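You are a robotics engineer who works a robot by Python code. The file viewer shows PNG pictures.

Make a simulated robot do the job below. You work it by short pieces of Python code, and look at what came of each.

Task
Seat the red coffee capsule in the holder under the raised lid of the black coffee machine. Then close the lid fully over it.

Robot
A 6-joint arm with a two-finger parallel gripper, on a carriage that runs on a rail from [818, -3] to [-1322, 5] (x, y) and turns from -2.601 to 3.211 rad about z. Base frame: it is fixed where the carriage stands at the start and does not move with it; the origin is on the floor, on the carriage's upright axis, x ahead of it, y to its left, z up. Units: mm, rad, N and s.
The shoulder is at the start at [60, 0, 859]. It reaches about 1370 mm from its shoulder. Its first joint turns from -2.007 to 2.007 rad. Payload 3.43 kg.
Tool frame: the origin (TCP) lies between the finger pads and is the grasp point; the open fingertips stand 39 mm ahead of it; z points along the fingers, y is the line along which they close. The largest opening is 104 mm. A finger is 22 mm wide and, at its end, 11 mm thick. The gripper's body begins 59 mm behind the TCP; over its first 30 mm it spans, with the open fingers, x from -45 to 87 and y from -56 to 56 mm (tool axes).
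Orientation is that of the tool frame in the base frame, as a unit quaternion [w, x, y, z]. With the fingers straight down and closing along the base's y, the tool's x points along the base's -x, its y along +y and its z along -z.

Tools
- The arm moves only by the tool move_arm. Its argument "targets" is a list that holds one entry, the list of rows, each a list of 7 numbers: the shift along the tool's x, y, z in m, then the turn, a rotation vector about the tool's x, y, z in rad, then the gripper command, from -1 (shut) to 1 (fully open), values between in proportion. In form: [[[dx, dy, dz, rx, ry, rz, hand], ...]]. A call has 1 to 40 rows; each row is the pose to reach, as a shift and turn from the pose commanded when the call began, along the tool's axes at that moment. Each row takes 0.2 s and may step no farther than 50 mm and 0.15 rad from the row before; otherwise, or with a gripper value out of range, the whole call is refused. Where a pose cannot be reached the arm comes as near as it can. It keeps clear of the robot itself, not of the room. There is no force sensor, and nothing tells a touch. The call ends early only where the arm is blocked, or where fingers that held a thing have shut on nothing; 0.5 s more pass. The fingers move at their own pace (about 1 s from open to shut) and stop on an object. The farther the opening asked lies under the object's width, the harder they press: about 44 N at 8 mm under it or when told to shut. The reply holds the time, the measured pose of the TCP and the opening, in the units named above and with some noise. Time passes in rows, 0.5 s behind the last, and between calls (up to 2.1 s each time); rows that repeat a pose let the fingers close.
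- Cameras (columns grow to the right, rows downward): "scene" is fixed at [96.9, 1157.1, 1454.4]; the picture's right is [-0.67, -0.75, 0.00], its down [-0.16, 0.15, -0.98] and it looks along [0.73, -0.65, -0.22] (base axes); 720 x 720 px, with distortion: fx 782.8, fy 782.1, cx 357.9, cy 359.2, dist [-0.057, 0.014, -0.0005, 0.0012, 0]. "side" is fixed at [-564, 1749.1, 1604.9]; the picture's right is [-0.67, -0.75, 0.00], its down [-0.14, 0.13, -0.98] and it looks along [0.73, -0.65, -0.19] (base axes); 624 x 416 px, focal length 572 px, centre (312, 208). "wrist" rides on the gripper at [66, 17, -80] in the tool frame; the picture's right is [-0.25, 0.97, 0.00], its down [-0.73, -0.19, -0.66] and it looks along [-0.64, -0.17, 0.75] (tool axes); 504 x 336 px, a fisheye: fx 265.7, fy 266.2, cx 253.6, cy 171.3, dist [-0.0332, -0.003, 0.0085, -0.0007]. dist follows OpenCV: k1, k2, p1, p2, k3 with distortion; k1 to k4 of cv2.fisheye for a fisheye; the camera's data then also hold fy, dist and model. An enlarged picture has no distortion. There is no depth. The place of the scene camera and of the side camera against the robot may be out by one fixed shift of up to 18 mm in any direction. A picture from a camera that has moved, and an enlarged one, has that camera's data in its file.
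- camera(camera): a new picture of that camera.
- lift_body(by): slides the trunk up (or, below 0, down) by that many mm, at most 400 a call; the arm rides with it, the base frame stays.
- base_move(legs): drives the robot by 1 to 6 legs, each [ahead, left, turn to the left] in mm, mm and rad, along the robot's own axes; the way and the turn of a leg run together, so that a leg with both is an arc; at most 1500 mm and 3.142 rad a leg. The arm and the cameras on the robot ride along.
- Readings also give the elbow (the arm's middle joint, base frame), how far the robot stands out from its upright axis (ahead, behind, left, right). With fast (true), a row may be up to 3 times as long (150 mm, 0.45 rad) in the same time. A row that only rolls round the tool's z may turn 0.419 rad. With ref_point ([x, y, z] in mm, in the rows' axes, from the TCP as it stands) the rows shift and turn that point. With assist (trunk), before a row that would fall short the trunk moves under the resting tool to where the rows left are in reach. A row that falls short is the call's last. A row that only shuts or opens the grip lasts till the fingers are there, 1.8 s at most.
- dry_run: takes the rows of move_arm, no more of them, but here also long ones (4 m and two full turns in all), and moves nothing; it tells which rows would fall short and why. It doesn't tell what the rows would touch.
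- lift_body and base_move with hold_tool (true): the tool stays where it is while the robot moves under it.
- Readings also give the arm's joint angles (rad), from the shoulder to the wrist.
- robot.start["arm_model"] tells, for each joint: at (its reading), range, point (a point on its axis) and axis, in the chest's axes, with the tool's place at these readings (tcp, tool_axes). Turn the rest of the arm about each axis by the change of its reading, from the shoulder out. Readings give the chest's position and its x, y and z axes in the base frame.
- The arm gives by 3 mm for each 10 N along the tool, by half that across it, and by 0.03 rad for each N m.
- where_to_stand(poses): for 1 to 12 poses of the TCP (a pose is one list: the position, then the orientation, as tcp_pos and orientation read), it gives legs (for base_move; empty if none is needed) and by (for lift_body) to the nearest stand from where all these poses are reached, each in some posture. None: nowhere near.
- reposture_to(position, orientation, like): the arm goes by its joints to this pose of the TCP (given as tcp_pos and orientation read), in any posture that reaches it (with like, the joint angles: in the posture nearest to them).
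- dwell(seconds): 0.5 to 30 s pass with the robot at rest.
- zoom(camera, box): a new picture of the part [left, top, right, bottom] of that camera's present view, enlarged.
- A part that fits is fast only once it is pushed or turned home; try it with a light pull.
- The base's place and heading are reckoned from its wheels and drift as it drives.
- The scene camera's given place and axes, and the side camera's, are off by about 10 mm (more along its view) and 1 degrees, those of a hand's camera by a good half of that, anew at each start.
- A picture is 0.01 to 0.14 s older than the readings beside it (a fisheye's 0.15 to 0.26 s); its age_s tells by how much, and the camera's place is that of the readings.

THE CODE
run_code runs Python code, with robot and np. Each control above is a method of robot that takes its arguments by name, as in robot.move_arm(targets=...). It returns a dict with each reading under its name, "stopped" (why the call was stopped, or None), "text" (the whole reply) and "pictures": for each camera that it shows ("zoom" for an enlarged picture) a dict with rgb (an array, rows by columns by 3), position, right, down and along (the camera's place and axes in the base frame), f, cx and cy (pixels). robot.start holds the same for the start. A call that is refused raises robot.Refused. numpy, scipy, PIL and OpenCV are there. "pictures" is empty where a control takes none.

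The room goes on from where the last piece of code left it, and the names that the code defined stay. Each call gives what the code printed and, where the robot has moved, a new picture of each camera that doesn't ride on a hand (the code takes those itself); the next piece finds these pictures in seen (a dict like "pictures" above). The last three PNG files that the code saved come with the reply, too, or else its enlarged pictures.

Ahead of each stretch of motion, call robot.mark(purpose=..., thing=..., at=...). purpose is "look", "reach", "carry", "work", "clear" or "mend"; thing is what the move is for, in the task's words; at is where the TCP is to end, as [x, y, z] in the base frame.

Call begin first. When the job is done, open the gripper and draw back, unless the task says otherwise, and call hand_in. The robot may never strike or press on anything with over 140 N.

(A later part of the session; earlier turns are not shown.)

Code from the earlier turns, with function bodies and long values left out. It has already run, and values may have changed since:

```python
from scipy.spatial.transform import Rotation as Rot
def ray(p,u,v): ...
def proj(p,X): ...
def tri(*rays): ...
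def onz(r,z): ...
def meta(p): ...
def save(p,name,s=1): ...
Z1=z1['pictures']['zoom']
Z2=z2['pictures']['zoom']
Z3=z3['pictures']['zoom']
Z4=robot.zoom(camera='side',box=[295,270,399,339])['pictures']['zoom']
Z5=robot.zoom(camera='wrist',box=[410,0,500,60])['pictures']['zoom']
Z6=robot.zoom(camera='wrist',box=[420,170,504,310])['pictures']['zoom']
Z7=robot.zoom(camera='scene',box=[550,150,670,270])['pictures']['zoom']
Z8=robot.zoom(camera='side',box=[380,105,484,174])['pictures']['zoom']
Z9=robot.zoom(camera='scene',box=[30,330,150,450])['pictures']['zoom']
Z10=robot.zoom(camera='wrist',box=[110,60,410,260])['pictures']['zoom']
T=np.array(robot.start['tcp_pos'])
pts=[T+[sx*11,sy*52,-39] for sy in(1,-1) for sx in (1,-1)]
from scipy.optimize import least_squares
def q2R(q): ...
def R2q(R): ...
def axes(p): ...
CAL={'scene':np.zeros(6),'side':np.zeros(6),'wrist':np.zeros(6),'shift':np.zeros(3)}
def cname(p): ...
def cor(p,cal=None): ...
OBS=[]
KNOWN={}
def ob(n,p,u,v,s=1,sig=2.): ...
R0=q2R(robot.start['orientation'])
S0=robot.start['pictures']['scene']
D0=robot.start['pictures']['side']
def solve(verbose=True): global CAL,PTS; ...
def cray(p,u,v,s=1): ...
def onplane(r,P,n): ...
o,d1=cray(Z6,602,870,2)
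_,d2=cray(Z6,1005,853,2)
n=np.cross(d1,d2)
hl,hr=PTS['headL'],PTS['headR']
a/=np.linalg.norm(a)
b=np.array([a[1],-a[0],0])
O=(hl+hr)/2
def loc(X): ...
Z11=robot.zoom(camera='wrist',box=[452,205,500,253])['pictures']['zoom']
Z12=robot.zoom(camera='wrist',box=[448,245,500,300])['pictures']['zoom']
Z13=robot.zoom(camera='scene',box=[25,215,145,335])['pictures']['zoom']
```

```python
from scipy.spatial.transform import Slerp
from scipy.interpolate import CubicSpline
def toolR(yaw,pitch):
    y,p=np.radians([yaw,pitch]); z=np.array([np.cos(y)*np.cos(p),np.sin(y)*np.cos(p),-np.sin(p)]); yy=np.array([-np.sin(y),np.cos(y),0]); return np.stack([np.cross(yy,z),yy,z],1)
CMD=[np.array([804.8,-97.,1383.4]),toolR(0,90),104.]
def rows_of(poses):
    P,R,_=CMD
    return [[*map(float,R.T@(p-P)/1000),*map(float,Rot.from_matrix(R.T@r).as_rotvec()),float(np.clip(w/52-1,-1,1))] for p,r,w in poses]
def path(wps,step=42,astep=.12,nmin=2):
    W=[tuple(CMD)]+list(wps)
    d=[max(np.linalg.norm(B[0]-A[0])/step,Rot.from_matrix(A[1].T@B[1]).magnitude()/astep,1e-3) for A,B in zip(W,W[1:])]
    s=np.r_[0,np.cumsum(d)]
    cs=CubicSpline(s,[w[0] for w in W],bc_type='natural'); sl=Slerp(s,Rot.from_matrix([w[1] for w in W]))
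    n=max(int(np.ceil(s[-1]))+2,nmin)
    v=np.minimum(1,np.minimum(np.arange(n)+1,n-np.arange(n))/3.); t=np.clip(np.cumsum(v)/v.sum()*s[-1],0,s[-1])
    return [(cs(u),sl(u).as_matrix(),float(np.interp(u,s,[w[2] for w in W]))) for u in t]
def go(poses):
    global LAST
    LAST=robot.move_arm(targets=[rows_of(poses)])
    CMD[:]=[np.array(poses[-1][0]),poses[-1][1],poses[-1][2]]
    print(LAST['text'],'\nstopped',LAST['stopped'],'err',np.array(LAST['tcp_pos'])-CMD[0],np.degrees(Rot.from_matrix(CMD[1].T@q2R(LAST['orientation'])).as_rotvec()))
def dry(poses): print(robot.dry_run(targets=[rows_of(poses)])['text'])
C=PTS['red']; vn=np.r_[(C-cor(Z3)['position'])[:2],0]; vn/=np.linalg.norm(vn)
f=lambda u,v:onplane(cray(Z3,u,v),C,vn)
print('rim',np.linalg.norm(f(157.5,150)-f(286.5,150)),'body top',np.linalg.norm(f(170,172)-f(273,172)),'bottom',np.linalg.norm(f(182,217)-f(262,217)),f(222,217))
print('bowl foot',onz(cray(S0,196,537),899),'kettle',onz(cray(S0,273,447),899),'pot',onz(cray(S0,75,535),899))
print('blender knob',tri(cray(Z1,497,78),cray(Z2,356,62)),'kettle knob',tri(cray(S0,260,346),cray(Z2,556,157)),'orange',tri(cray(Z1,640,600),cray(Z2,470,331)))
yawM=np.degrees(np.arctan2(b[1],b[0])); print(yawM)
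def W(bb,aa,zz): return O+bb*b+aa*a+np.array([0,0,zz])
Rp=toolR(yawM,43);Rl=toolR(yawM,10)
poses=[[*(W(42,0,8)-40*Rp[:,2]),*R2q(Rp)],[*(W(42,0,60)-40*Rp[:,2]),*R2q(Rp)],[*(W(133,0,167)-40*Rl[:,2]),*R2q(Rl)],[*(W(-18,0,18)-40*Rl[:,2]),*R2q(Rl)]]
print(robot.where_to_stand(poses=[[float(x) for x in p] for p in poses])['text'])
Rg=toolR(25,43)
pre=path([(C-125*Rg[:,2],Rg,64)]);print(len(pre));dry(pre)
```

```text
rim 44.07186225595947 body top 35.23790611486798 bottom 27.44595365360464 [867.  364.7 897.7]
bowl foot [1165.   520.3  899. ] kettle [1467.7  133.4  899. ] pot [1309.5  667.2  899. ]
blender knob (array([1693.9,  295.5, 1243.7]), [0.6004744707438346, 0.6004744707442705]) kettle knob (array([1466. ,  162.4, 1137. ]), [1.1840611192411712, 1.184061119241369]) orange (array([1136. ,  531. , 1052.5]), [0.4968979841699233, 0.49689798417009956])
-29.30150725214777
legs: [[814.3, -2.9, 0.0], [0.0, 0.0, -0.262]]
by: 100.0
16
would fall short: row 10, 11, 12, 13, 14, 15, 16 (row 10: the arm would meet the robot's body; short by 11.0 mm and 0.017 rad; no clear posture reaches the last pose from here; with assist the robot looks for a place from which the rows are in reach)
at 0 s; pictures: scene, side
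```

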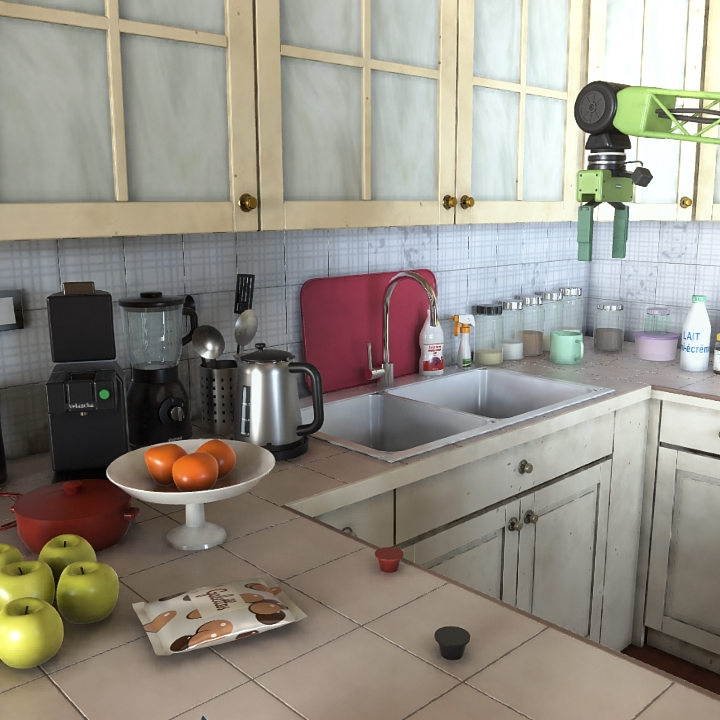

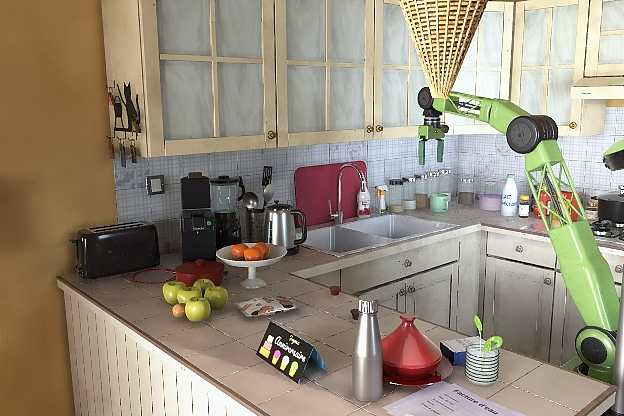

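```python
AM=robot.start['arm_model']
def fk(q,chest=(0,0,858.2),head=0):
    R=np.eye(3);t=np.zeros(3);J=[]
    for i in range(7):
        P=np.array(AM['point'][i]);J.append(R@P+t)
        ax=np.array(AM['axis'][i])
        if not ax.any(): continue
        r=Rot.from_rotvec(ax/np.linalg.norm(ax)*(q[i]-AM['at'][i])).as_matrix()
        t=t+R@(P-r@P);R=R@r
    H=Rot.from_euler('z',head).as_matrix()
    return H@(R@AM['tcp']+t)+chest,H@R@np.array(AM['tool_axes']).T,[H@j+chest for j in J]
def ik(p,r,q0,chest=(0,0,858.2),head=0):
    def f(q):
        P,R,_=fk(q,chest,head);return np.r_[(P-p)/300,Rot.from_matrix(R.T@r).as_rotvec(),q[2]]
    s=least_squares(f,q0,method='lm');return s.x,s.cost
q=np.array(AM['at'])
for p,r,w in pre:
    q,c=ik(p,r,q);print(p,q.round(2).tolist(),round(c,5))
for yaw,pit in [(25,43),(25,60),(25,85),(0,43),(-29,43),(50,43)]:
    r=toolR(yaw,pit);p=C-40*r[:,2]
    print(yaw,pit,robot.where_to_stand(poses=[[float(x) for x in [*p,*R2q(r)]],[float(x) for x in [*(p-85*r[:,2]),*R2q(r)]]])['text']);dry([(p,r,64)])
save(robot.zoom(camera='side',box=[380,0,624,416])['pictures']['zoom'],'z.png',2)
```

```text
[ 804.3  -86.9 1374.5] [0.12, 0.37, 0.0, 1.07, 0.01, 1.68, -0.13] 0.0
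[ 803.3  -66.8 1356.6] [0.1, 0.35, 0.0, 1.15, 0.02, 1.59, -0.12] 0.0
[ 801.9  -36.5 1329.8] [0.06, 0.32, 0.0, 1.26, 0.04, 1.45, -0.12] 0.0
[ 800.4   -6.3 1303. ] [0.02, 0.29, 0.0, 1.36, 0.05, 1.32, -0.12] 0.0
[ 798.9   23.9 1276.2] [-0.01, 0.27, 0.0, 1.46, 0.07, 1.19, -0.12] 0.0
[ 797.5   54.1 1249.4] [-0.05, 0.26, 0.0, 1.54, 0.08, 1.06, -0.12] 0.0
[ 796.    84.4 1222.6] [-0.09, 0.25, 0.0, 1.62, 0.09, 0.93, -0.13] 0.0
[ 794.5  114.6 1195.8] [-0.13, 0.25, 0.0, 1.7, 0.11, 0.8, -0.13] 0.0
[ 793.1  144.8 1169.1] [-0.17, 0.25, 0.0, 1.76, 0.12, 0.67, -0.14] 0.0
[ 791.6  175.  1142.3] [-0.21, 0.26, 0.0, 1.83, 0.14, 0.53, -0.16] 0.0
[ 790.1  205.3 1115.5] [-0.26, 0.27, 0.0, 1.88, 0.16, 0.4, -0.18] 0.0
[ 788.7  235.5 1088.7] [-0.3, 0.29, 0.0, 1.94, 0.2, 0.27, -0.21] 0.0
[ 787.2  265.7 1061.9] [-0.34, 0.32, 0.0, 1.98, 0.29, 0.14, -0.31] 0.0
[ 785.7  295.9 1035.1] [-0.38, 0.35, 0.0, 2.02, 1.4, 0.03, -1.41] 0.0
[ 784.7  316.1 1017.2] [-0.41, 0.38, 0.0, 2.04, 2.94, 0.08, -2.95] 0.0
[ 784.2  326.2 1008.3] [-0.42, 0.39, 0.0, 2.05, 3.05, 0.12, -3.06] 0.0
25 43 legs: [[0.0, 0.0, 0.262]]
by: 0.0
would fall short: row 1 (row 1: the arm would meet the robot's body; short by 249.0 mm and 0.367 rad; no clear posture reaches the last pose from here; with assist the robot looks for a place from which the rows are in reach)
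25 60 legs: [[0.0, 0.0, 0.262]]
by: 0.0
would fall short: row 1 (row 1: the arm would meet the robot's body; short by 258.0 mm and 0.279 rad; no clear posture reaches the last pose from here; with assist the robot looks for a place from which the rows are in reach)
25 85 legs: [[0.0, 0.0, 0.262]]
by: 100.0
would fall short: row 1 (row 1: the arm would meet the robot's body; short by 272.0 mm and 0.192 rad; no clear posture reaches the last pose from here; with assist the robot looks for a place from which the rows are in reach)
0 43 legs: [[0.0, 0.0, 0.262]]
by: 100.0
would fall short: row 1 (row 1: the arm would meet the robot's body; short by 309.0 mm and 0.401 rad; no clear posture reaches the last pose from here; with assist the robot looks for a place from which the rows are in reach)
-29 43 legs: [[0.0, 0.0, 0.524]]
by: 0.0
would fall short: row 1 (row 1: the arm would meet the robot's body; short by 358.0 mm and 0.541 rad; no clear posture reaches the last pose from here; with assist the robot looks for a place from which the rows are in reach)
50 43 legs: []
by: 100.0
would fall short: row 1 (row 1: the arm would meet the robot's body; short by 165.0 mm and 0.314 rad; the last pose is in reach with the trunk moved by 100.0 mm; with assist the robot looks for a place from which the rows are in reach)
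at 0 s; pictures: scene, side, z.png
```

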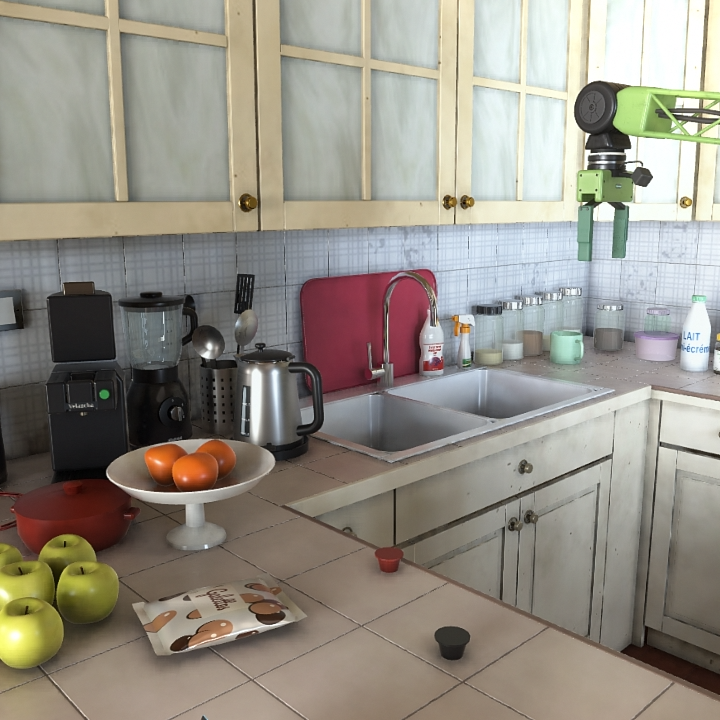

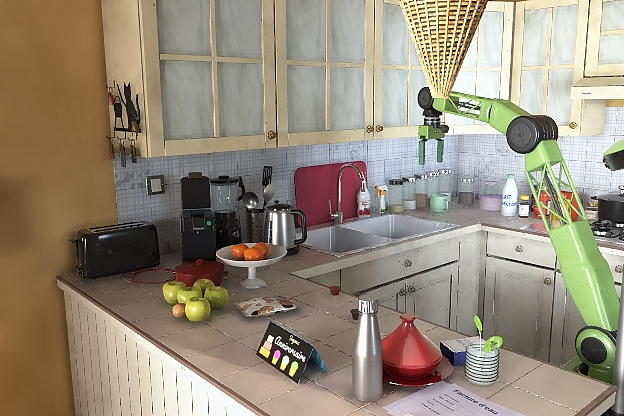

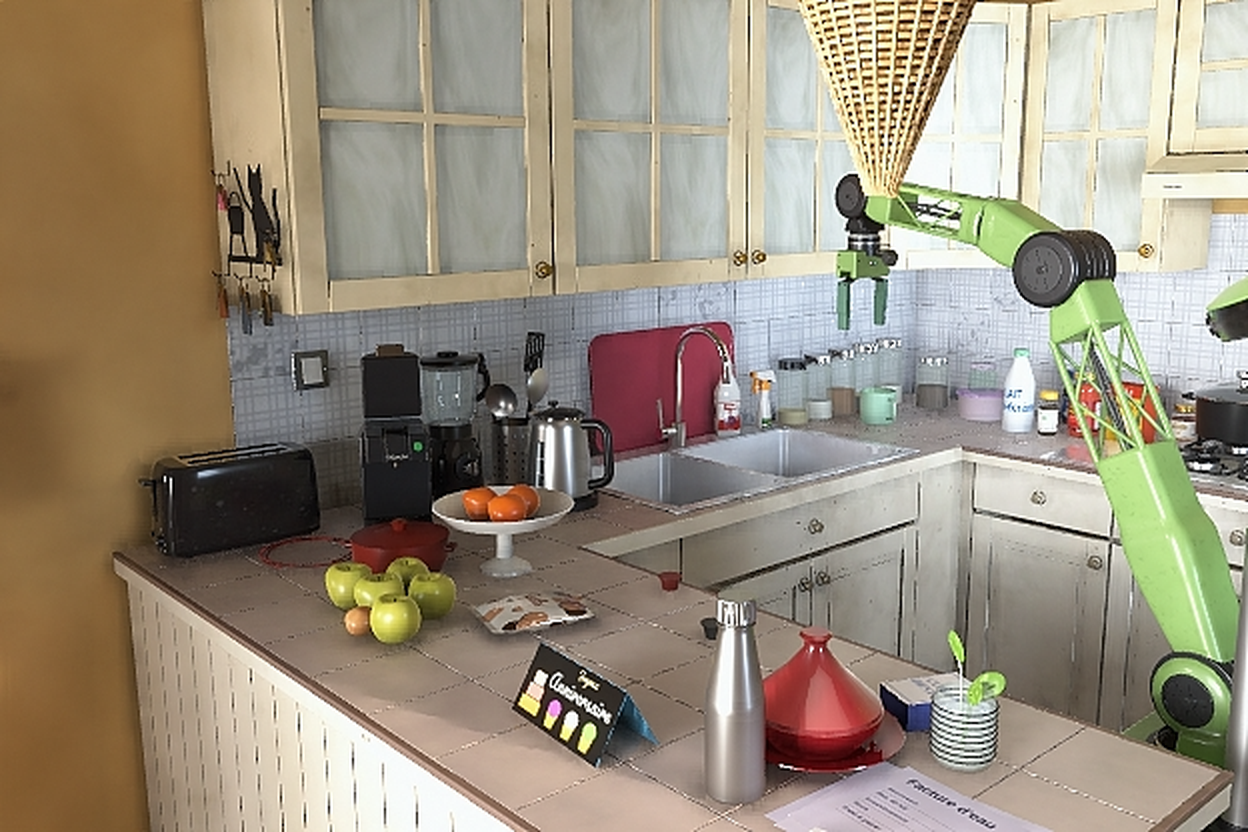

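```python
for nme,uv in dict(end_in=(615,387),end_2=(590,412),out_far=(57,277),out_near=(262,415),inner=(500,347)).items(): print(nme,onz(cray(D0,*uv),899))
for y in (0,100,200,300,400): print(y,onplane(cray(D0,619,350),np.array([0,y,0]),np.array([0,1.,0])),onplane(cray(D0,604,157),np.array([0,y,0]),np.array([0,1.,0])))
for y in (300,500,700,900):print('lamp',onplane(cray(D0,440,97),np.array([0,y,0]),np.array([0,1.,0])))
save(robot.zoom(camera='side',box=[490,310,624,416])['pictures']['zoom'],'za.png',2)
p=robot.zoom(camera='wrist',box=[30,0,480,40])['pictures']['zoom'];print(meta(p));save(p,'zb.png',2)
save(robot.zoom(camera='side',box=[490,110,624,200])['pictures']['zoom'],'zc.png',2)
```

```text
end_in [-87.4 327.  899. ]
end_2 [-95.4 487.9 899. ]
out_far [1774.5 1049.9  899. ]
out_near [ 394.2 1047.5  899. ]
inner [224.6 328.3 899. ]
0 [ 23.    0.  856.4] [ 115.8    0.  1427.3]
100 [-10.9 100.  899.3] [  76.5  100.  1437.4]
200 [-44.8 200.  942.2] [  37.2  200.  1447.5]
300 [-78.8 300.  985. ] [  -2.   300.  1457.6]
400 [-112.7  400.  1027.9] [ -41.3  400.  1467.7]
lamp [ 483.1  300.  1602.5]
lamp [ 337.3  500.  1602.5]
lamp [ 191.5  700.  1602.6]
lamp [  45.6  900.  1602.7]
{'position': array([ 738.7,  -79.6, 1463.8]), 'right': array([0.3, 1. , 0. ]), 'down': array([ 0.7, -0.2,  0.7]), 'along': array([ 0.6, -0.2, -0.8]), 'f': 162.0, 'cx': 248.4, 'cy': 347.3, 'age_s': 0.238}
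at 0 s; pictures: za.png, zb.png, zc.png
```

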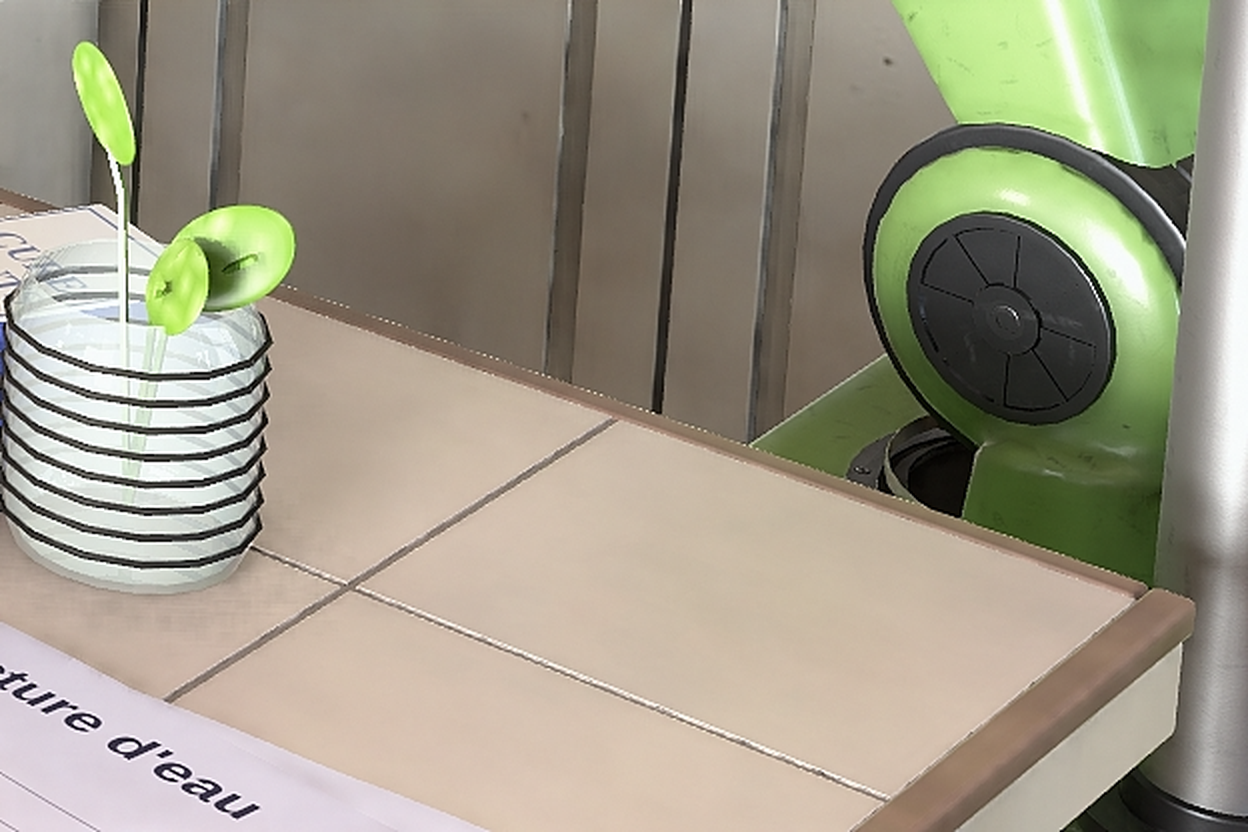

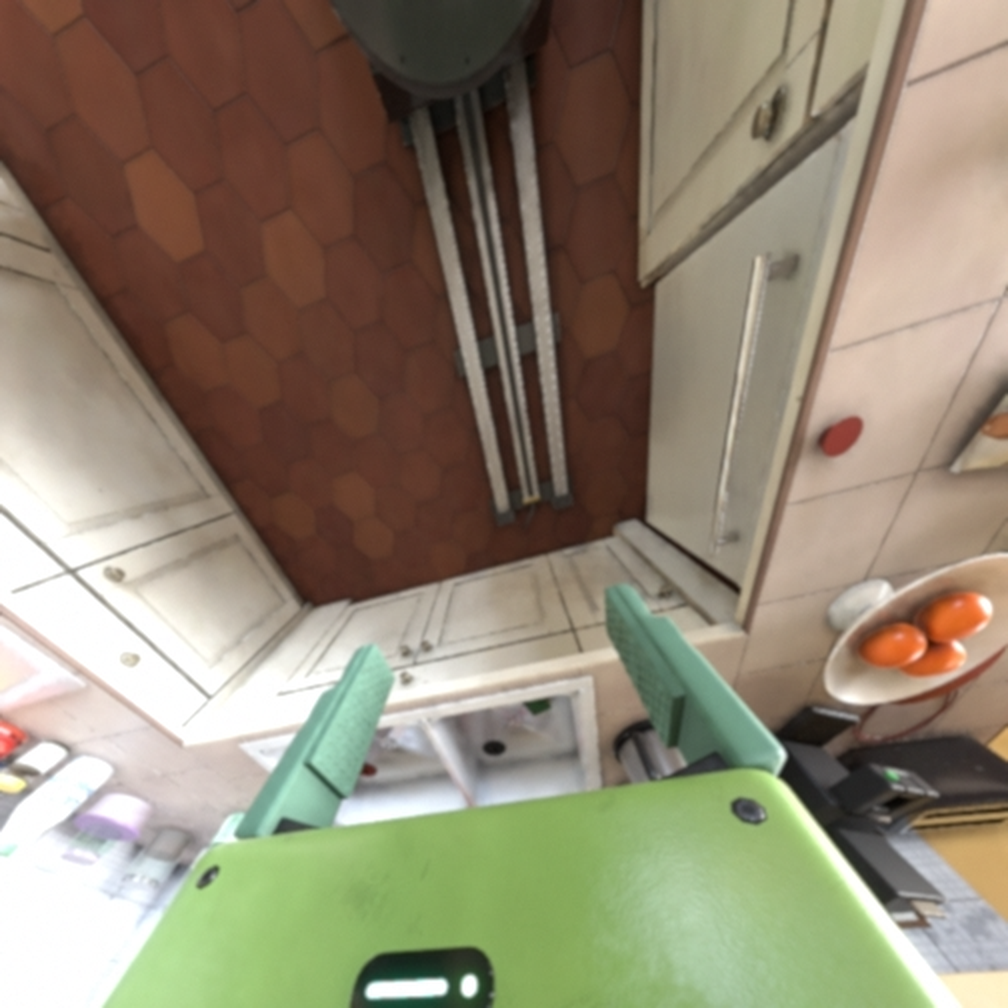

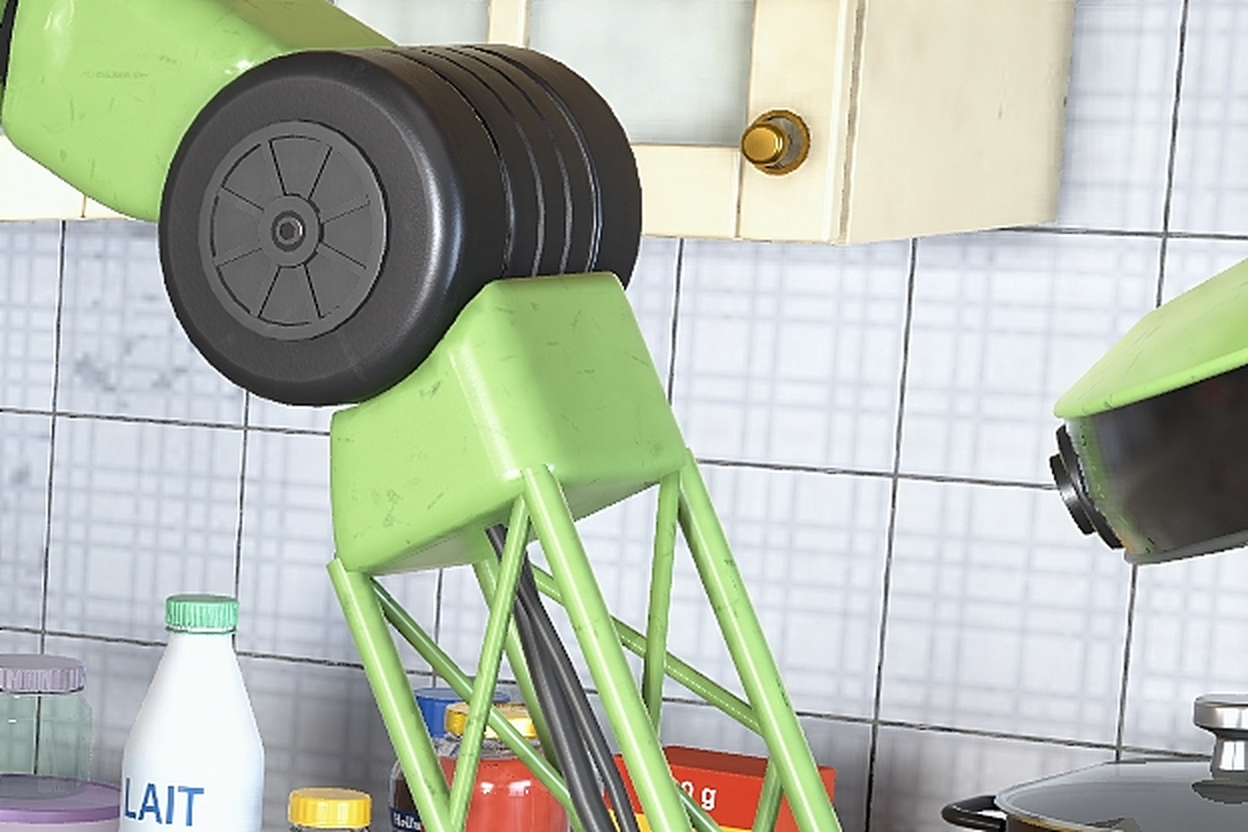

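```python
ZA=robot.zoom(camera='side',box=[490,310,624,416])['pictures']['zoom']
for z in (660,700,740): print(z,onz(cray(ZA,750,445,2),z),onz(cray(ZA,885,355,2),z),onz(cray(ZA,848,470,2),z),onz(cray(ZA,1230,800,2),z))
H=Rot.from_euler('z',.6).as_matrix()
keep=list(CMD); CMD[:]=[H@CMD[0],H@CMD[1],104]
Rg=toolR(0,43);q=np.array(AM['at'])
for p,r,w in path([(C-115*Rg[:,2],Rg,64)]):
    q,c=ik(p,r,q,head=.6);print(p,q.round(2).tolist(),fk(q,head=.6)[2][3])
CMD[:]=keep
for x in (620,):
  for ps in poses:
    q,c=ik(np.array(ps[:3]),q2R(ps[3:]),q,chest=(x,0,858),head=.6);print(x,q.round(2).tolist(),round(c,5),fk(q,(x,0,858),.6)[2][3:6])
```

```text
660 [ 262.8 -162.8  660. ] [ 262.8 -299.4  660. ] [ 222.4 -171.4  660. ] [  1.   -9.1 660. ]
700 [227.6 -82.  700. ] [ 227.6 -212.8  700. ] [188.8 -90.2 700. ] [-23.1  65.1 700. ]
740 [192.3  -1.2 740. ] [ 192.3 -126.2  740. ] [155.3  -9.1 740. ] [-47.3 139.4 740. ]
[ 721.1  374.  1370.7] [0.13, 0.38, 0.0, 1.07, -0.0, 1.67, -0.11] [ 313.4  168.  1483.2]
[ 725.4  373.4 1345.2] [0.13, 0.35, 0.0, 1.17, -0.02, 1.54, -0.07] [ 300.7  161.5 1489.8]
[ 731.8  372.5 1307. ] [0.13, 0.33, 0.0, 1.3, -0.04, 1.36, -0.01] [ 285.8  154.2 1496.9]
[ 738.2  371.5 1268.8] [0.13, 0.31, 0.0, 1.42, -0.07, 1.18, 0.06] [ 275.6  149.7 1501.4]
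[ 744.6  370.5 1230.6] [0.12, 0.3, 0.0, 1.52, -0.11, 1.0, 0.15] [ 269.9  147.8 1503.7]
[ 751.   369.6 1192.4] [0.12, 0.3, 0.0, 1.62, -0.18, 0.83, 0.26] [ 268.9  148.6 1504. ]
[ 757.4  368.6 1154.2] [0.11, 0.31, 0.0, 1.72, -0.28, 0.67, 0.41] [ 272.6  152.2 1502. ]
[ 763.8  367.7 1116. ] [0.11, 0.32, 0.0, 1.8, -0.44, 0.52, 0.63] [ 281.1  158.9 1497.7]
[ 770.2  366.7 1077.9] [0.1, 0.35, 0.0, 1.88, -0.73, 0.4, 0.98] [ 294.6  168.6 1490.7]
[ 776.6  365.8 1039.7] [0.09, 0.38, 0.0, 1.94, -1.19, 0.34, 1.5] [ 312.8  181.7 1480.4]
[ 780.9  365.1 1014.2] [0.08, 0.41, 0.0, 1.98, -1.52, 0.35, 1.88] [ 327.4  192.2 1471.4]
[ 783.   364.8 1001.5] [0.08, 0.43, 0.0, 2.0, -1.67, 0.37, 2.05] [ 335.4  197.9 1466.2]
620 [-0.14, 0.64, 0.0, 1.2, -0.86, 1.15, 1.56] 0.0 [array([1003.2,  337.2, 1382.3]), array([1117.4,  441. , 1386.8]), array([1340.1,  643.4, 1301.5])]
620 [-0.14, 0.63, 0.0, 1.11, -0.83, 1.22, 1.48] 0.0 [array([ 998.9,  333.2, 1387.3]), array([1112.1,  436.1, 1407.5]), array([1340.1,  643.4, 1353.5])]
620 [-0.11, 0.65, 0.0, 1.12, -1.46, 1.2, 1.72] 0.0 [array([1014.5,  330.6, 1378.8]), array([1130.9,  430.7, 1394.4]), array([1363.2,  630.5, 1331.2])]
620 [-0.27, 0.65, 0.0, 1.46, -1.51, 1.32, 2.08] 0.0 [array([ 962.5,  383.3, 1377.9]), array([1058.9,  498.4, 1342.4]), array([1231.5,  704.4, 1182.2])]
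at 0 s; pictures: 036_zoom.png
```

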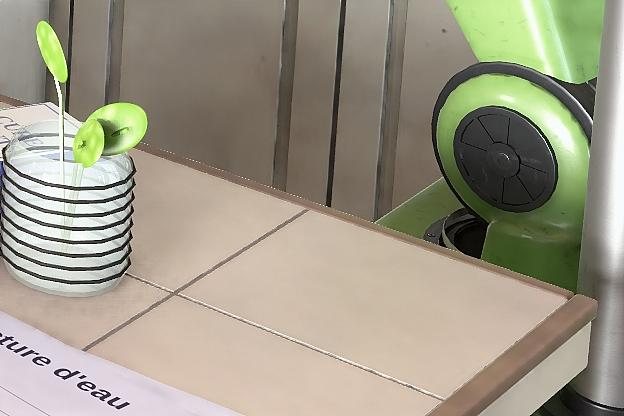

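```python
robot.mark(purpose='reach',thing='red coffee capsule',at=[783,365,1001])
r=robot.base_move(legs=[[0,0,0.6]]);print(r['text'],r['stopped'])
CMD[:]=[np.array(r['tcp_pos']),q2R(r['orientation']),104]
ST1=r
W1=robot.camera(camera='wrist')['pictures']['wrist']; save(W1,'w1.png',2)
def zoom_at(cam,X,h,name=None,s=2):
    p=robot.camera(camera=cam)['pictures'][cam]; u,v=proj(cor(p),X)[0]; Hh,Ww=p['rgb'].shape[:2]
    z=robot.zoom(camera=cam,box=[int(max(0,u-h)),int(max(0,v-h)),int(min(Ww,u+h)),int(min(Hh,v+h))])['pictures']['zoom']
    if name: save(z,name,s)
    return z
A1=zoom_at('wrist',[840,420,900],70,'a1.png')
pre=path([(C-115*Rg[:,2],Rg,62)]);dry(pre)
```

```text
time: 2.1
tcp_pos: [714.5, 381.7, 1383.5]
orientation: [-0.001, -0.3, 0.954, -0.001]
grip_width: 104.0
joint angles: [0.129, 0.387, 0.0, 1.025, -0.002, 1.73, -0.129]
elbow: [318.8, 177.2, 1479.7]
trunk travel left (down, up): [-474.0, 516.0]
robot x, y, heading: [-2.2, 4.6, 0.607]
stands out: [935.0, 1347.0, 1003.0, 713.0]
chest position: [0.2, 0.2, 858.2]
chest axes: [[0.8199, 0.5725, 0.0], [-0.5725, 0.8199, 0.0], [0.0, 0.0, 1.0]] None
every row is in reach
at 2 s; pictures: scene, side, w1.png, a1.png
```

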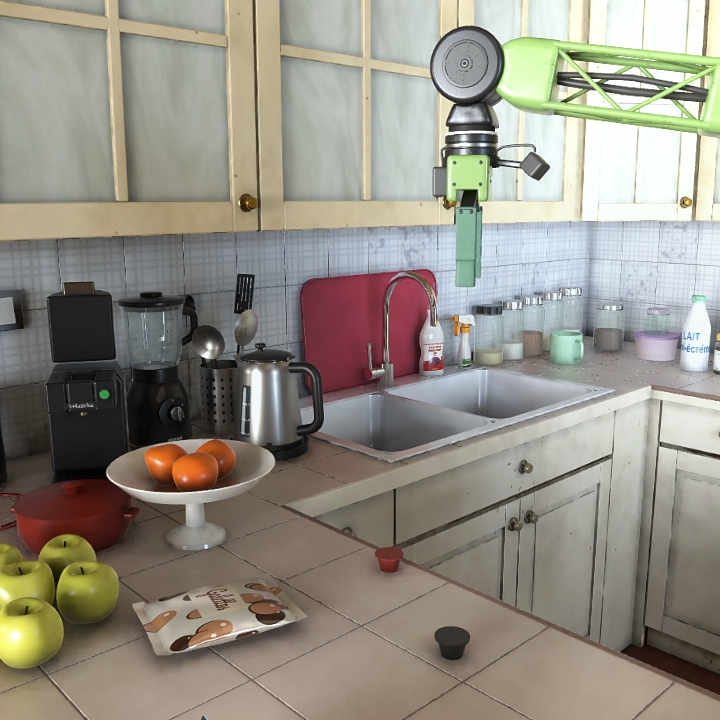

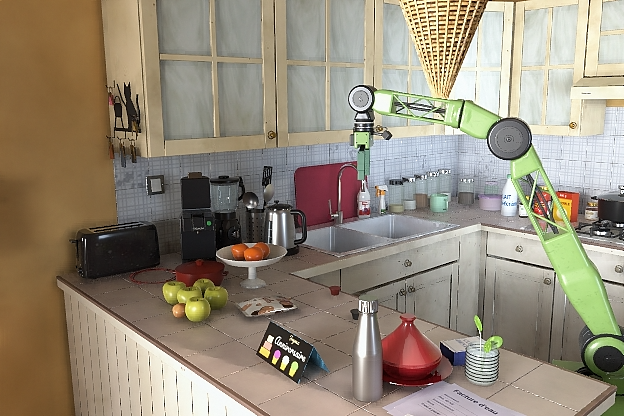

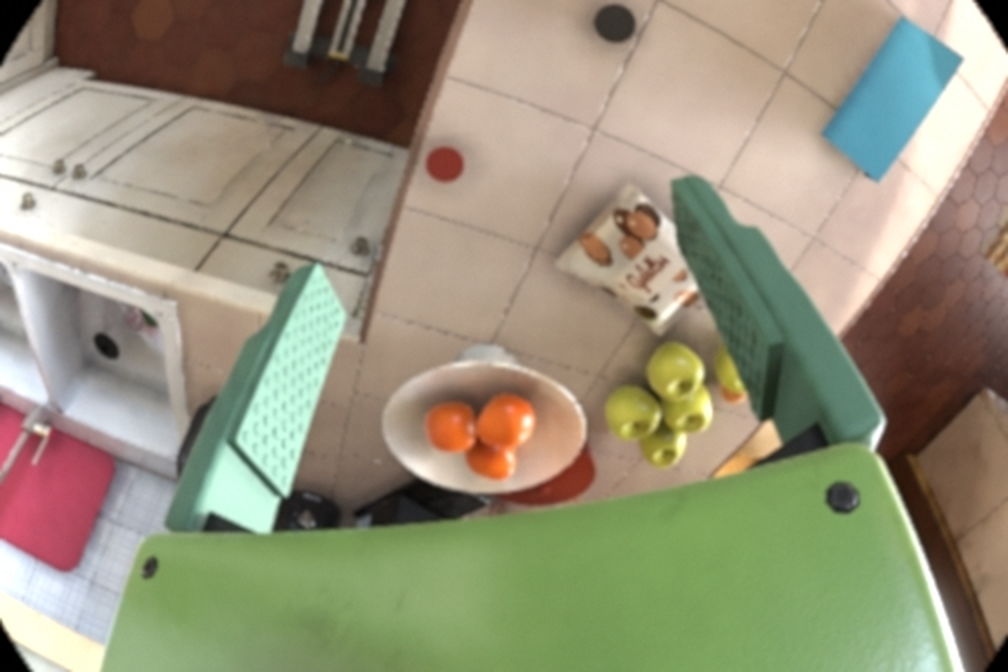

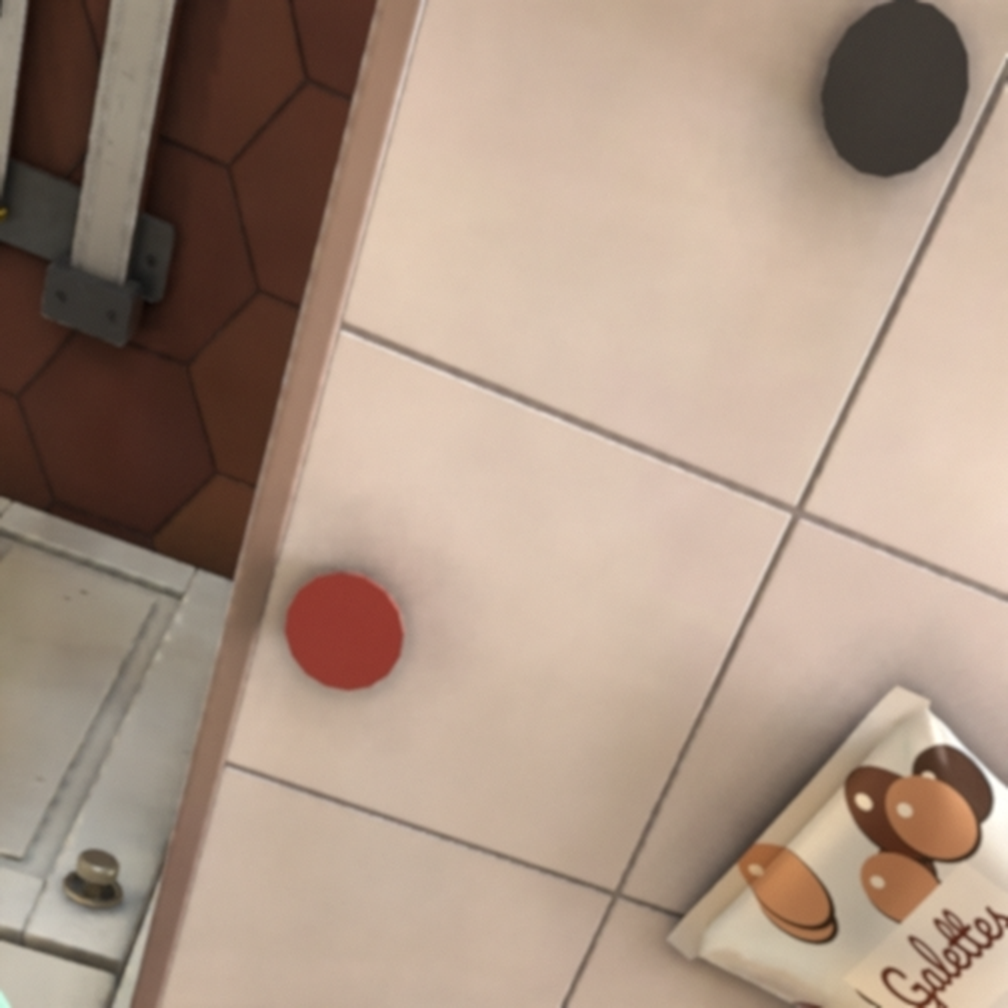

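```python
print(proj(cor(A1),[PTS[k] for k in('red','black','tA','tB','tC')])*2)
ob('red',A1,344.5,631,2,.7);ob('black',A1,895,89,2,1);ob('tA',A1,798,513,2,.7);ob('tB',A1,342,327,2,.7);ob('tC',A1,227,764,2,.7)
ob('tD',A1,617,893,2,.7);ob('tD',Z5,479,905,2,.7)
ob('k1',W1,28,200,2,1);ob('k2',W1,80,169,2,1);ob('k3',W1,60,165,2,1);ob('sinkc',W1,176,302,2,1)
B1=zoom_at('scene',CMD[0]+[0,0,25],65)
solve()
C=PTS['red']
pre=path([(C-115*Rg[:,2],Rg,60)])
robot.mark(purpose='reach',thing='red coffee capsule',at=[float(x) for x in pre[-1][0]])
go(pre); ST2=LAST
save(B1,'b1.png',1.5)
B2=zoom_at('scene',C-55*Rg[:,2],60,'b2.png',1.5)
A2=zoom_at('wrist',C-30*Rg[:,2],85,'a2.png')
```

```text
[[340.9 622.9]
 [889.7  74.2]
 [795.7 499.3]
 [337.8 312.8]
 [224.8 752.9]]
scene [2.5 2.9 5.7] [1.03, 1.3, 0.55]
side [-1.7 -2.6 -0.2] [0.15, -0.12, 0.45]
wrist [  2.3   0.3 -13.5] [0.44, 0.05, 0.02]
[ 0.6 -2.3 -0.9]
black [653.  475.3 924.6] [2.  1.6 2.8] [0.0, 0.1, 0.1]
button [1440.9  537.  1098.3] [5.1 3.  3.1] [0.1, 0.3, 0.0]
headL [1498.1  624.4 1121. ] [5.7 3.4 3.6] [0.4, 0.6]
headR [1438.6  519.1 1121.1] [5.1 3.  3.2] [0.1, 0.2]
k1 [1178.  -442.8  784.3] [6.9 8.1 5.8] [0.3, 0.6, 0.1, 0.8]
k2 [1180.3 -409.9  635.7] [7.2 8.  6.8] [0.1, 0.4, 0.4, 0.3]
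k3 [1179.9 -479.   634.6] [7.5 8.9 7.2] [0.2, 0.3, 0.3, 0.5]
lidL [1607.7  564.9 1266.9] [5.6 3.3 3.9] [0.4, 0.4, 0.1]
lidR [1548.7  461.1 1265.8] [5.2 3.  3.5] [0.1, 0.2, 0.1]
red [867.5 366.9 924.1] [2.7 1.6 2.5] [0.9, 0.6, 0.4, 0.8]
sinkc [1206.6   17.5  901.3] [5.4 4.  3.7] [0.2, 0.6, 0.7]
tA [777.2 510.  899.3] [2.6 1.8 2.7] [0.7, 0.2, 0.5, 0.8]
tB [776.8 337.8 899.1] [2.3 1.5 2.6] [0.4, 0.3, 0.3]
tC [946.7 337.4 898.9] [3.2 1.8 2.6] [0.8, 0.7, 0.2, 0.3]
tD [947.  509.  899.1] [3.6 2.1 2.6] [0.1, 0.3]
tabL [1595.9  535.  1294. ] [5.4 3.1 3.7] [0.1, 0.1, 0.2]
tabR [1569.5  484.8 1293.2] [5.2 2.9 3.6] [0.2, 0.2, 0.2]
f+- [0.1]
f++ [1.3, 1.4, 0.3]
f-- [0.3, 0.5, 0.9]
f-+ [0.4, 0.8, 0.1]
time: 5.2
tcp_pos: [786.2, 367.2, 1003.0]
orientation: [0.4, 0.0, 0.917, 0.002]
grip_width: 61.5
joint angles: [0.089, 0.433, 0.0, 1.991, -1.655, 0.372, 2.033]
elbow: [335.7, 200.4, 1465.2]
joints allow a turn about the tool's z of: [0.873, -5.061]
trunk travel left (down, up): [-474.0, 516.0]
robot x, y, heading: [-2.2, 4.5, 0.607]
stands out: [935.0, 1347.0, 1004.0, 713.0]
chest position: [0.0, 0.1, 858.3]
chest axes: [[0.8198, 0.5727, 0.0002], [-0.5727, 0.8198, 0.0], [-0.0002, -0.0001, 1.0]] 
stopped None err [2.8 0.3 0.5] [-0.2 -0.1  0.1]
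at 5 s; pictures: scene, side, b1.png, b2.png, a2.png
```

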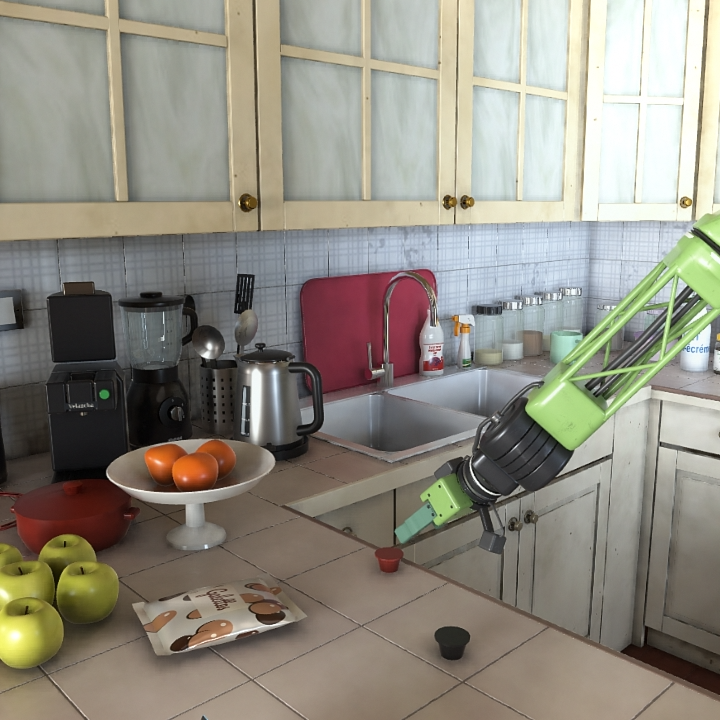

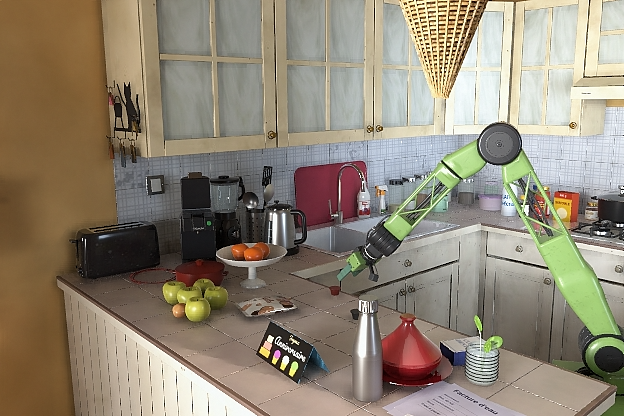

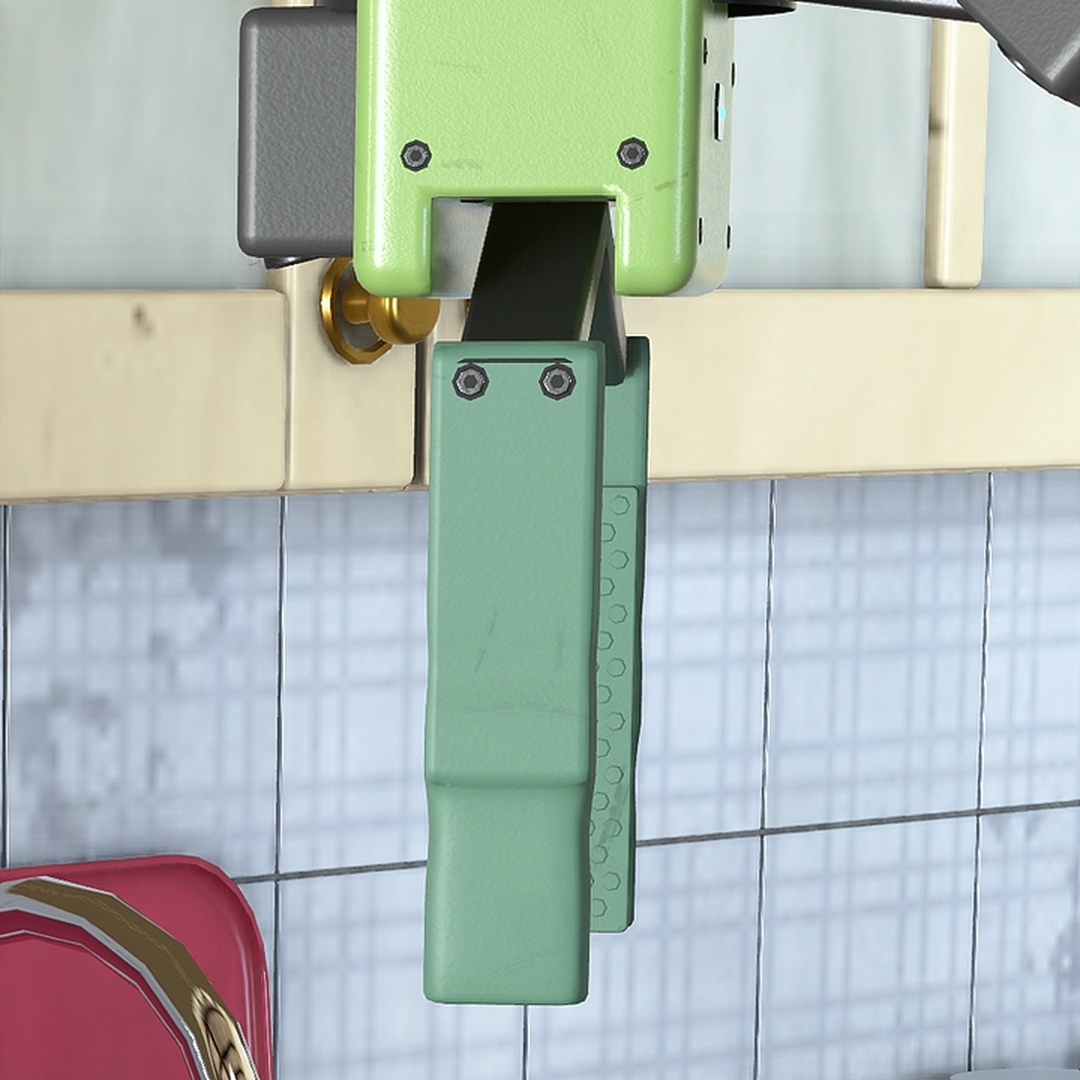

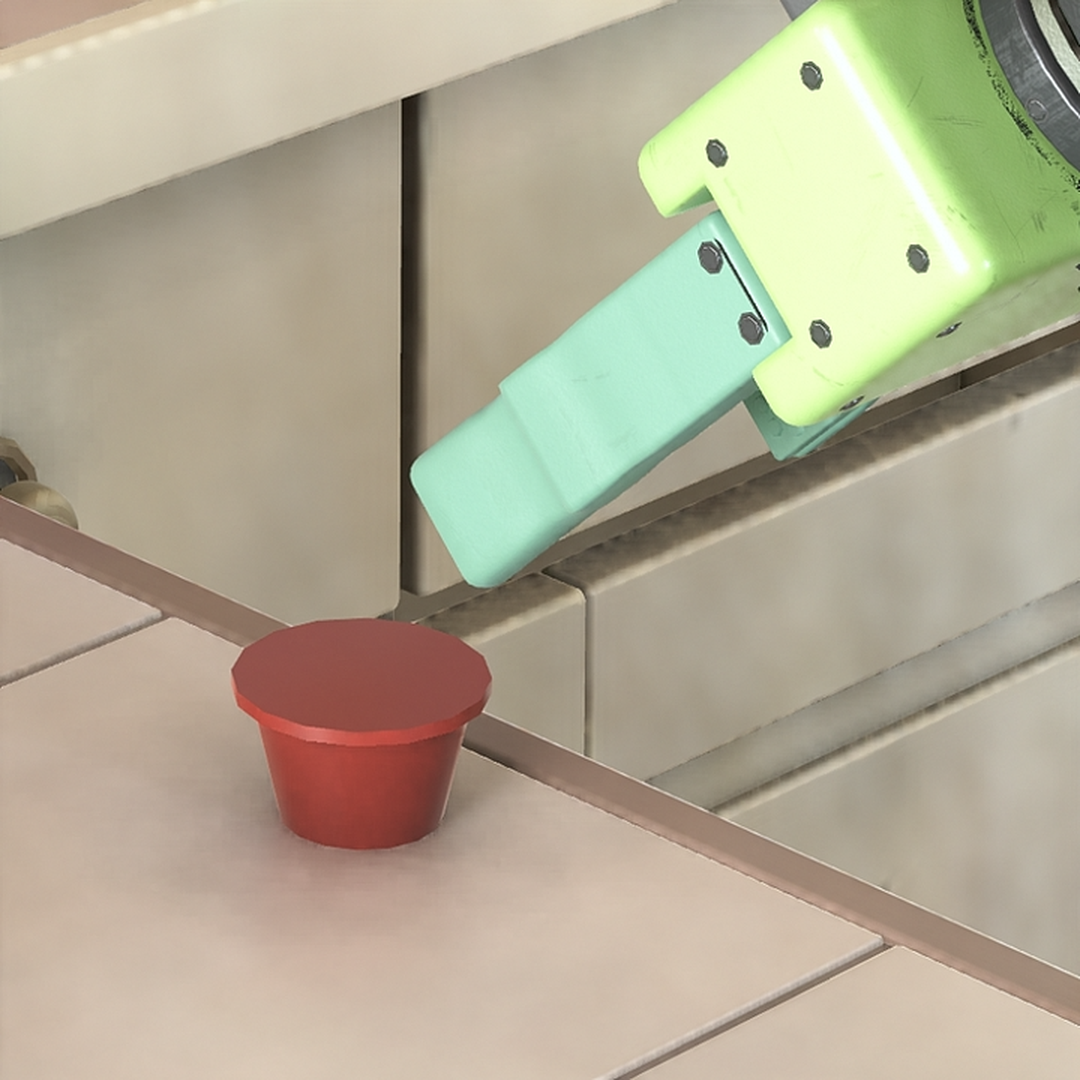

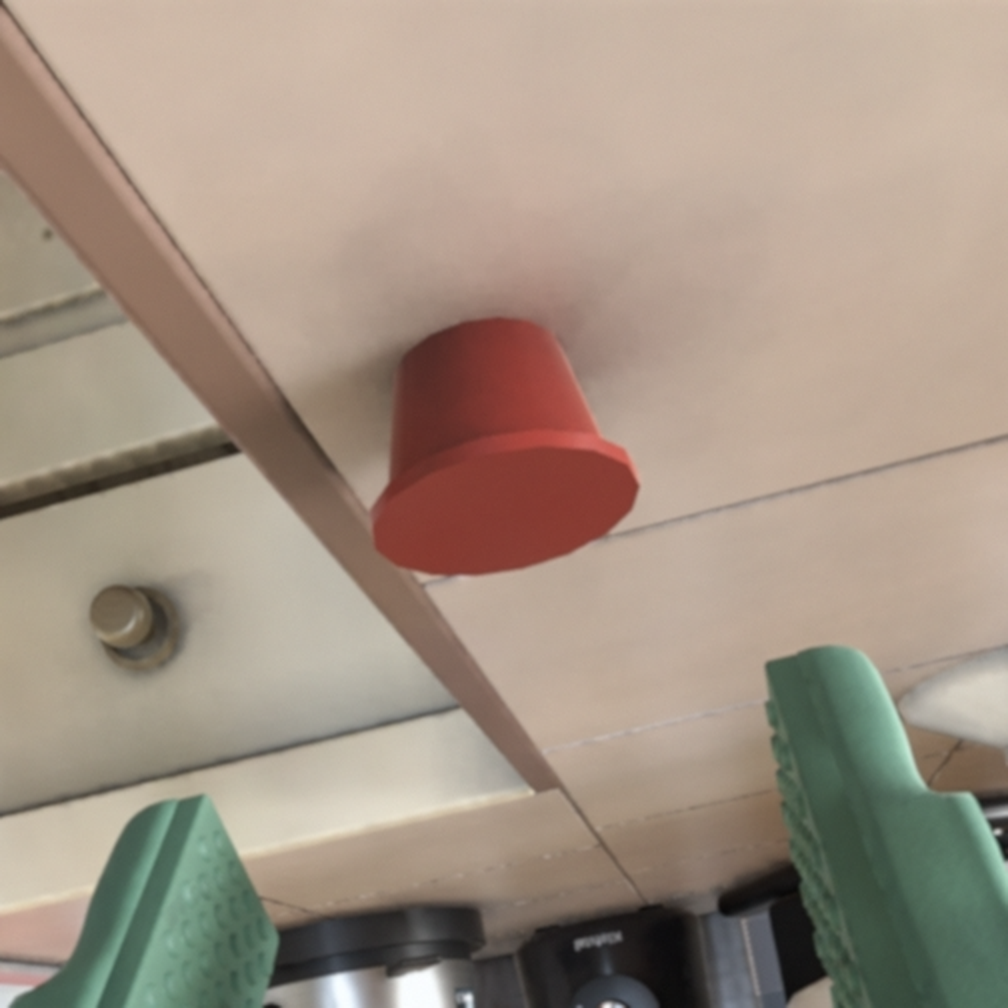

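```python
def tpose(n=6):
    rs=[robot.camera(camera='wrist') for _ in range(n)]
    if 'tcp_pos' in rs[0]:
        return np.mean([r['tcp_pos'] for r in rs],0),Rot.from_matrix([q2R(r['orientation']) for r in rs]).mean().as_matrix()
    return np.array(LAST['tcp_pos']),q2R(LAST['orientation'])
r=robot.camera(camera='wrist');print(r.keys(),r['text'],r['pictures']['wrist']['position'],A2['position'])
T2,R2=tpose(3);T1,R1=np.array(ST1['tcp_pos']),q2R(ST1['orientation'])
h=30.5
print(T2,proj(cor(A2),[T2+R2@np.array(l) for l in([11,h,39],[11,-h,39],[-11,-h,39])]+[C,PTS['tC']])*2)
print(proj(cor(B2),[T2+R2@np.array(l) for l in([11,h+11,39],[-11,h+11,39],[11,h,39],[11,-h,39])]+[C])*1.5)
print(proj(cor(B1),[T1+R1@np.array(l) for l in([11,63,39],[-11,63,39],[11,-52,39])])*1.5)
KNOWN['g++']=T2+R2@np.array([11,h,39]);KNOWN['g-+']=T2+R2@np.array([11,-h,39]);KNOWN['g--']=T2+R2@np.array([-11,-h,39]);KNOWN['h-+']=T1+R1@np.array([11,-52,39])
ob('g++',A2,765,661,2,2);ob('g-+',A2,206,794,2,2);ob('g--',A2,279,937,2,2);ob('g-+',B2,779,461,1.5,4);ob('h-+',B1,628,932,1.5,5)
ob('red',A2,507,513,2,2);ob('red',B2,361,673,1.5,2);ob('tC',A2,424,586,2,2)
solve()
A2b=zoom_at('wrist',W(40,0,-30),40,'a2b.png')
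```

```text
dict_keys(['stopped', 'text', 'taken', 'pictures']) taken [ 682.3  383.2 1010.8] [ 682.3  383.2 1010.8]
[ 786.2  367.2 1003. ] [[764.9 614.4]
 [238.4 742. ]
 [307.7 892.1]
 [513.3 516.3]
 [431.1 582.6]]
[[451.5 619.5]
 [384.2 495.2]
 [499.4 598.8]
 [754.  488.7]
 [364.9 676.5]]
[[ 592.5 1029.7]
 [ 436.4 1027.1]
 [ 637.5  946.9]]
scene [2.2 4.1 2.4] [1.1, 1.2, 0.35]
side [-0.7 -1.6 -7.6] [0.19, -0.21, 0.23]
wrist [  3.8  -5.7 -11.2] [0.25, 0.16, -0.05]
[-3.8  0.2 -3.4]
black [650.8 476.2 920. ] [1.4 0.9 1.3] [0.3, 0.4, 0.4]
button [1440.1  542.2 1094.3] [3.5 1.8 1.7] [0.1, 0.3, 0.2]
headL [1497.4  630.2 1116.8] [4.  2.1 2. ] [0.4, 0.6]
headR [1437.8  524.3 1117.2] [3.5 2.  1.9] [0.0, 0.0]
k1 [1174.2 -436.3  784.9] [6.  7.6 5. ] [0.4, 0.7, 0.4, 1.2]
k2 [1177.1 -404.7  635.7] [6.1 7.4 5.7] [0.3, 0.1, 0.5, 0.8]
k3 [1176.5 -473.2  635.1] [6.3 8.2 6. ] [0.4, 0.2, 0.3, 1.1]
lidL [1607.5  571.2 1263.3] [4.  2.2 2.3] [0.4, 0.4, 0.1]
lidR [1548.6  466.9 1262.4] [3.6 2.1 2.1] [0.2, 0.2, 0.1]
red [865.6 368.9 920.5] [1.7 0.8 1. ] [0.7, 0.4, 0.8, 1.7, 0.1, 1.2]
sinkc [1204.5   21.   899. ] [4.5 3.5 3.2] [0.3, 0.5, 0.8]
tA [775.  511.6 895. ] [1.7 0.9 1.1] [0.7, 0.2, 0.2, 0.7]
tB [774.8 339.4 895.2] [1.5 0.9 1.1] [0.8, 0.3, 0.5]
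tC [944.7 339.3 895.1] [2.  1.  1.1] [0.9, 0.6, 0.3, 0.2, 1.5]
tD [944.7 510.9 895.1] [2.3 1.1 1.2] [0.1, 0.4]
tabL [1595.9  541.3 1290.6] [3.7 2.  2.1] [0.1, 0.2, 0.3]
tabR [1569.4  490.8 1289.9] [3.5 2.  2.1] [0.2, 0.2, 0.4]
f+- [2.0]
f++ [1.1, 1.5, 3.8]
f-- [0.6, 0.5, 4.5]
f-+ [0.6, 0.8, 4.4]
g++ [2.8]
g-+ [3.4, 4.3]
g-- [2.7]
h-+ [1.5]
at 5 s; pictures: a2b.png
```

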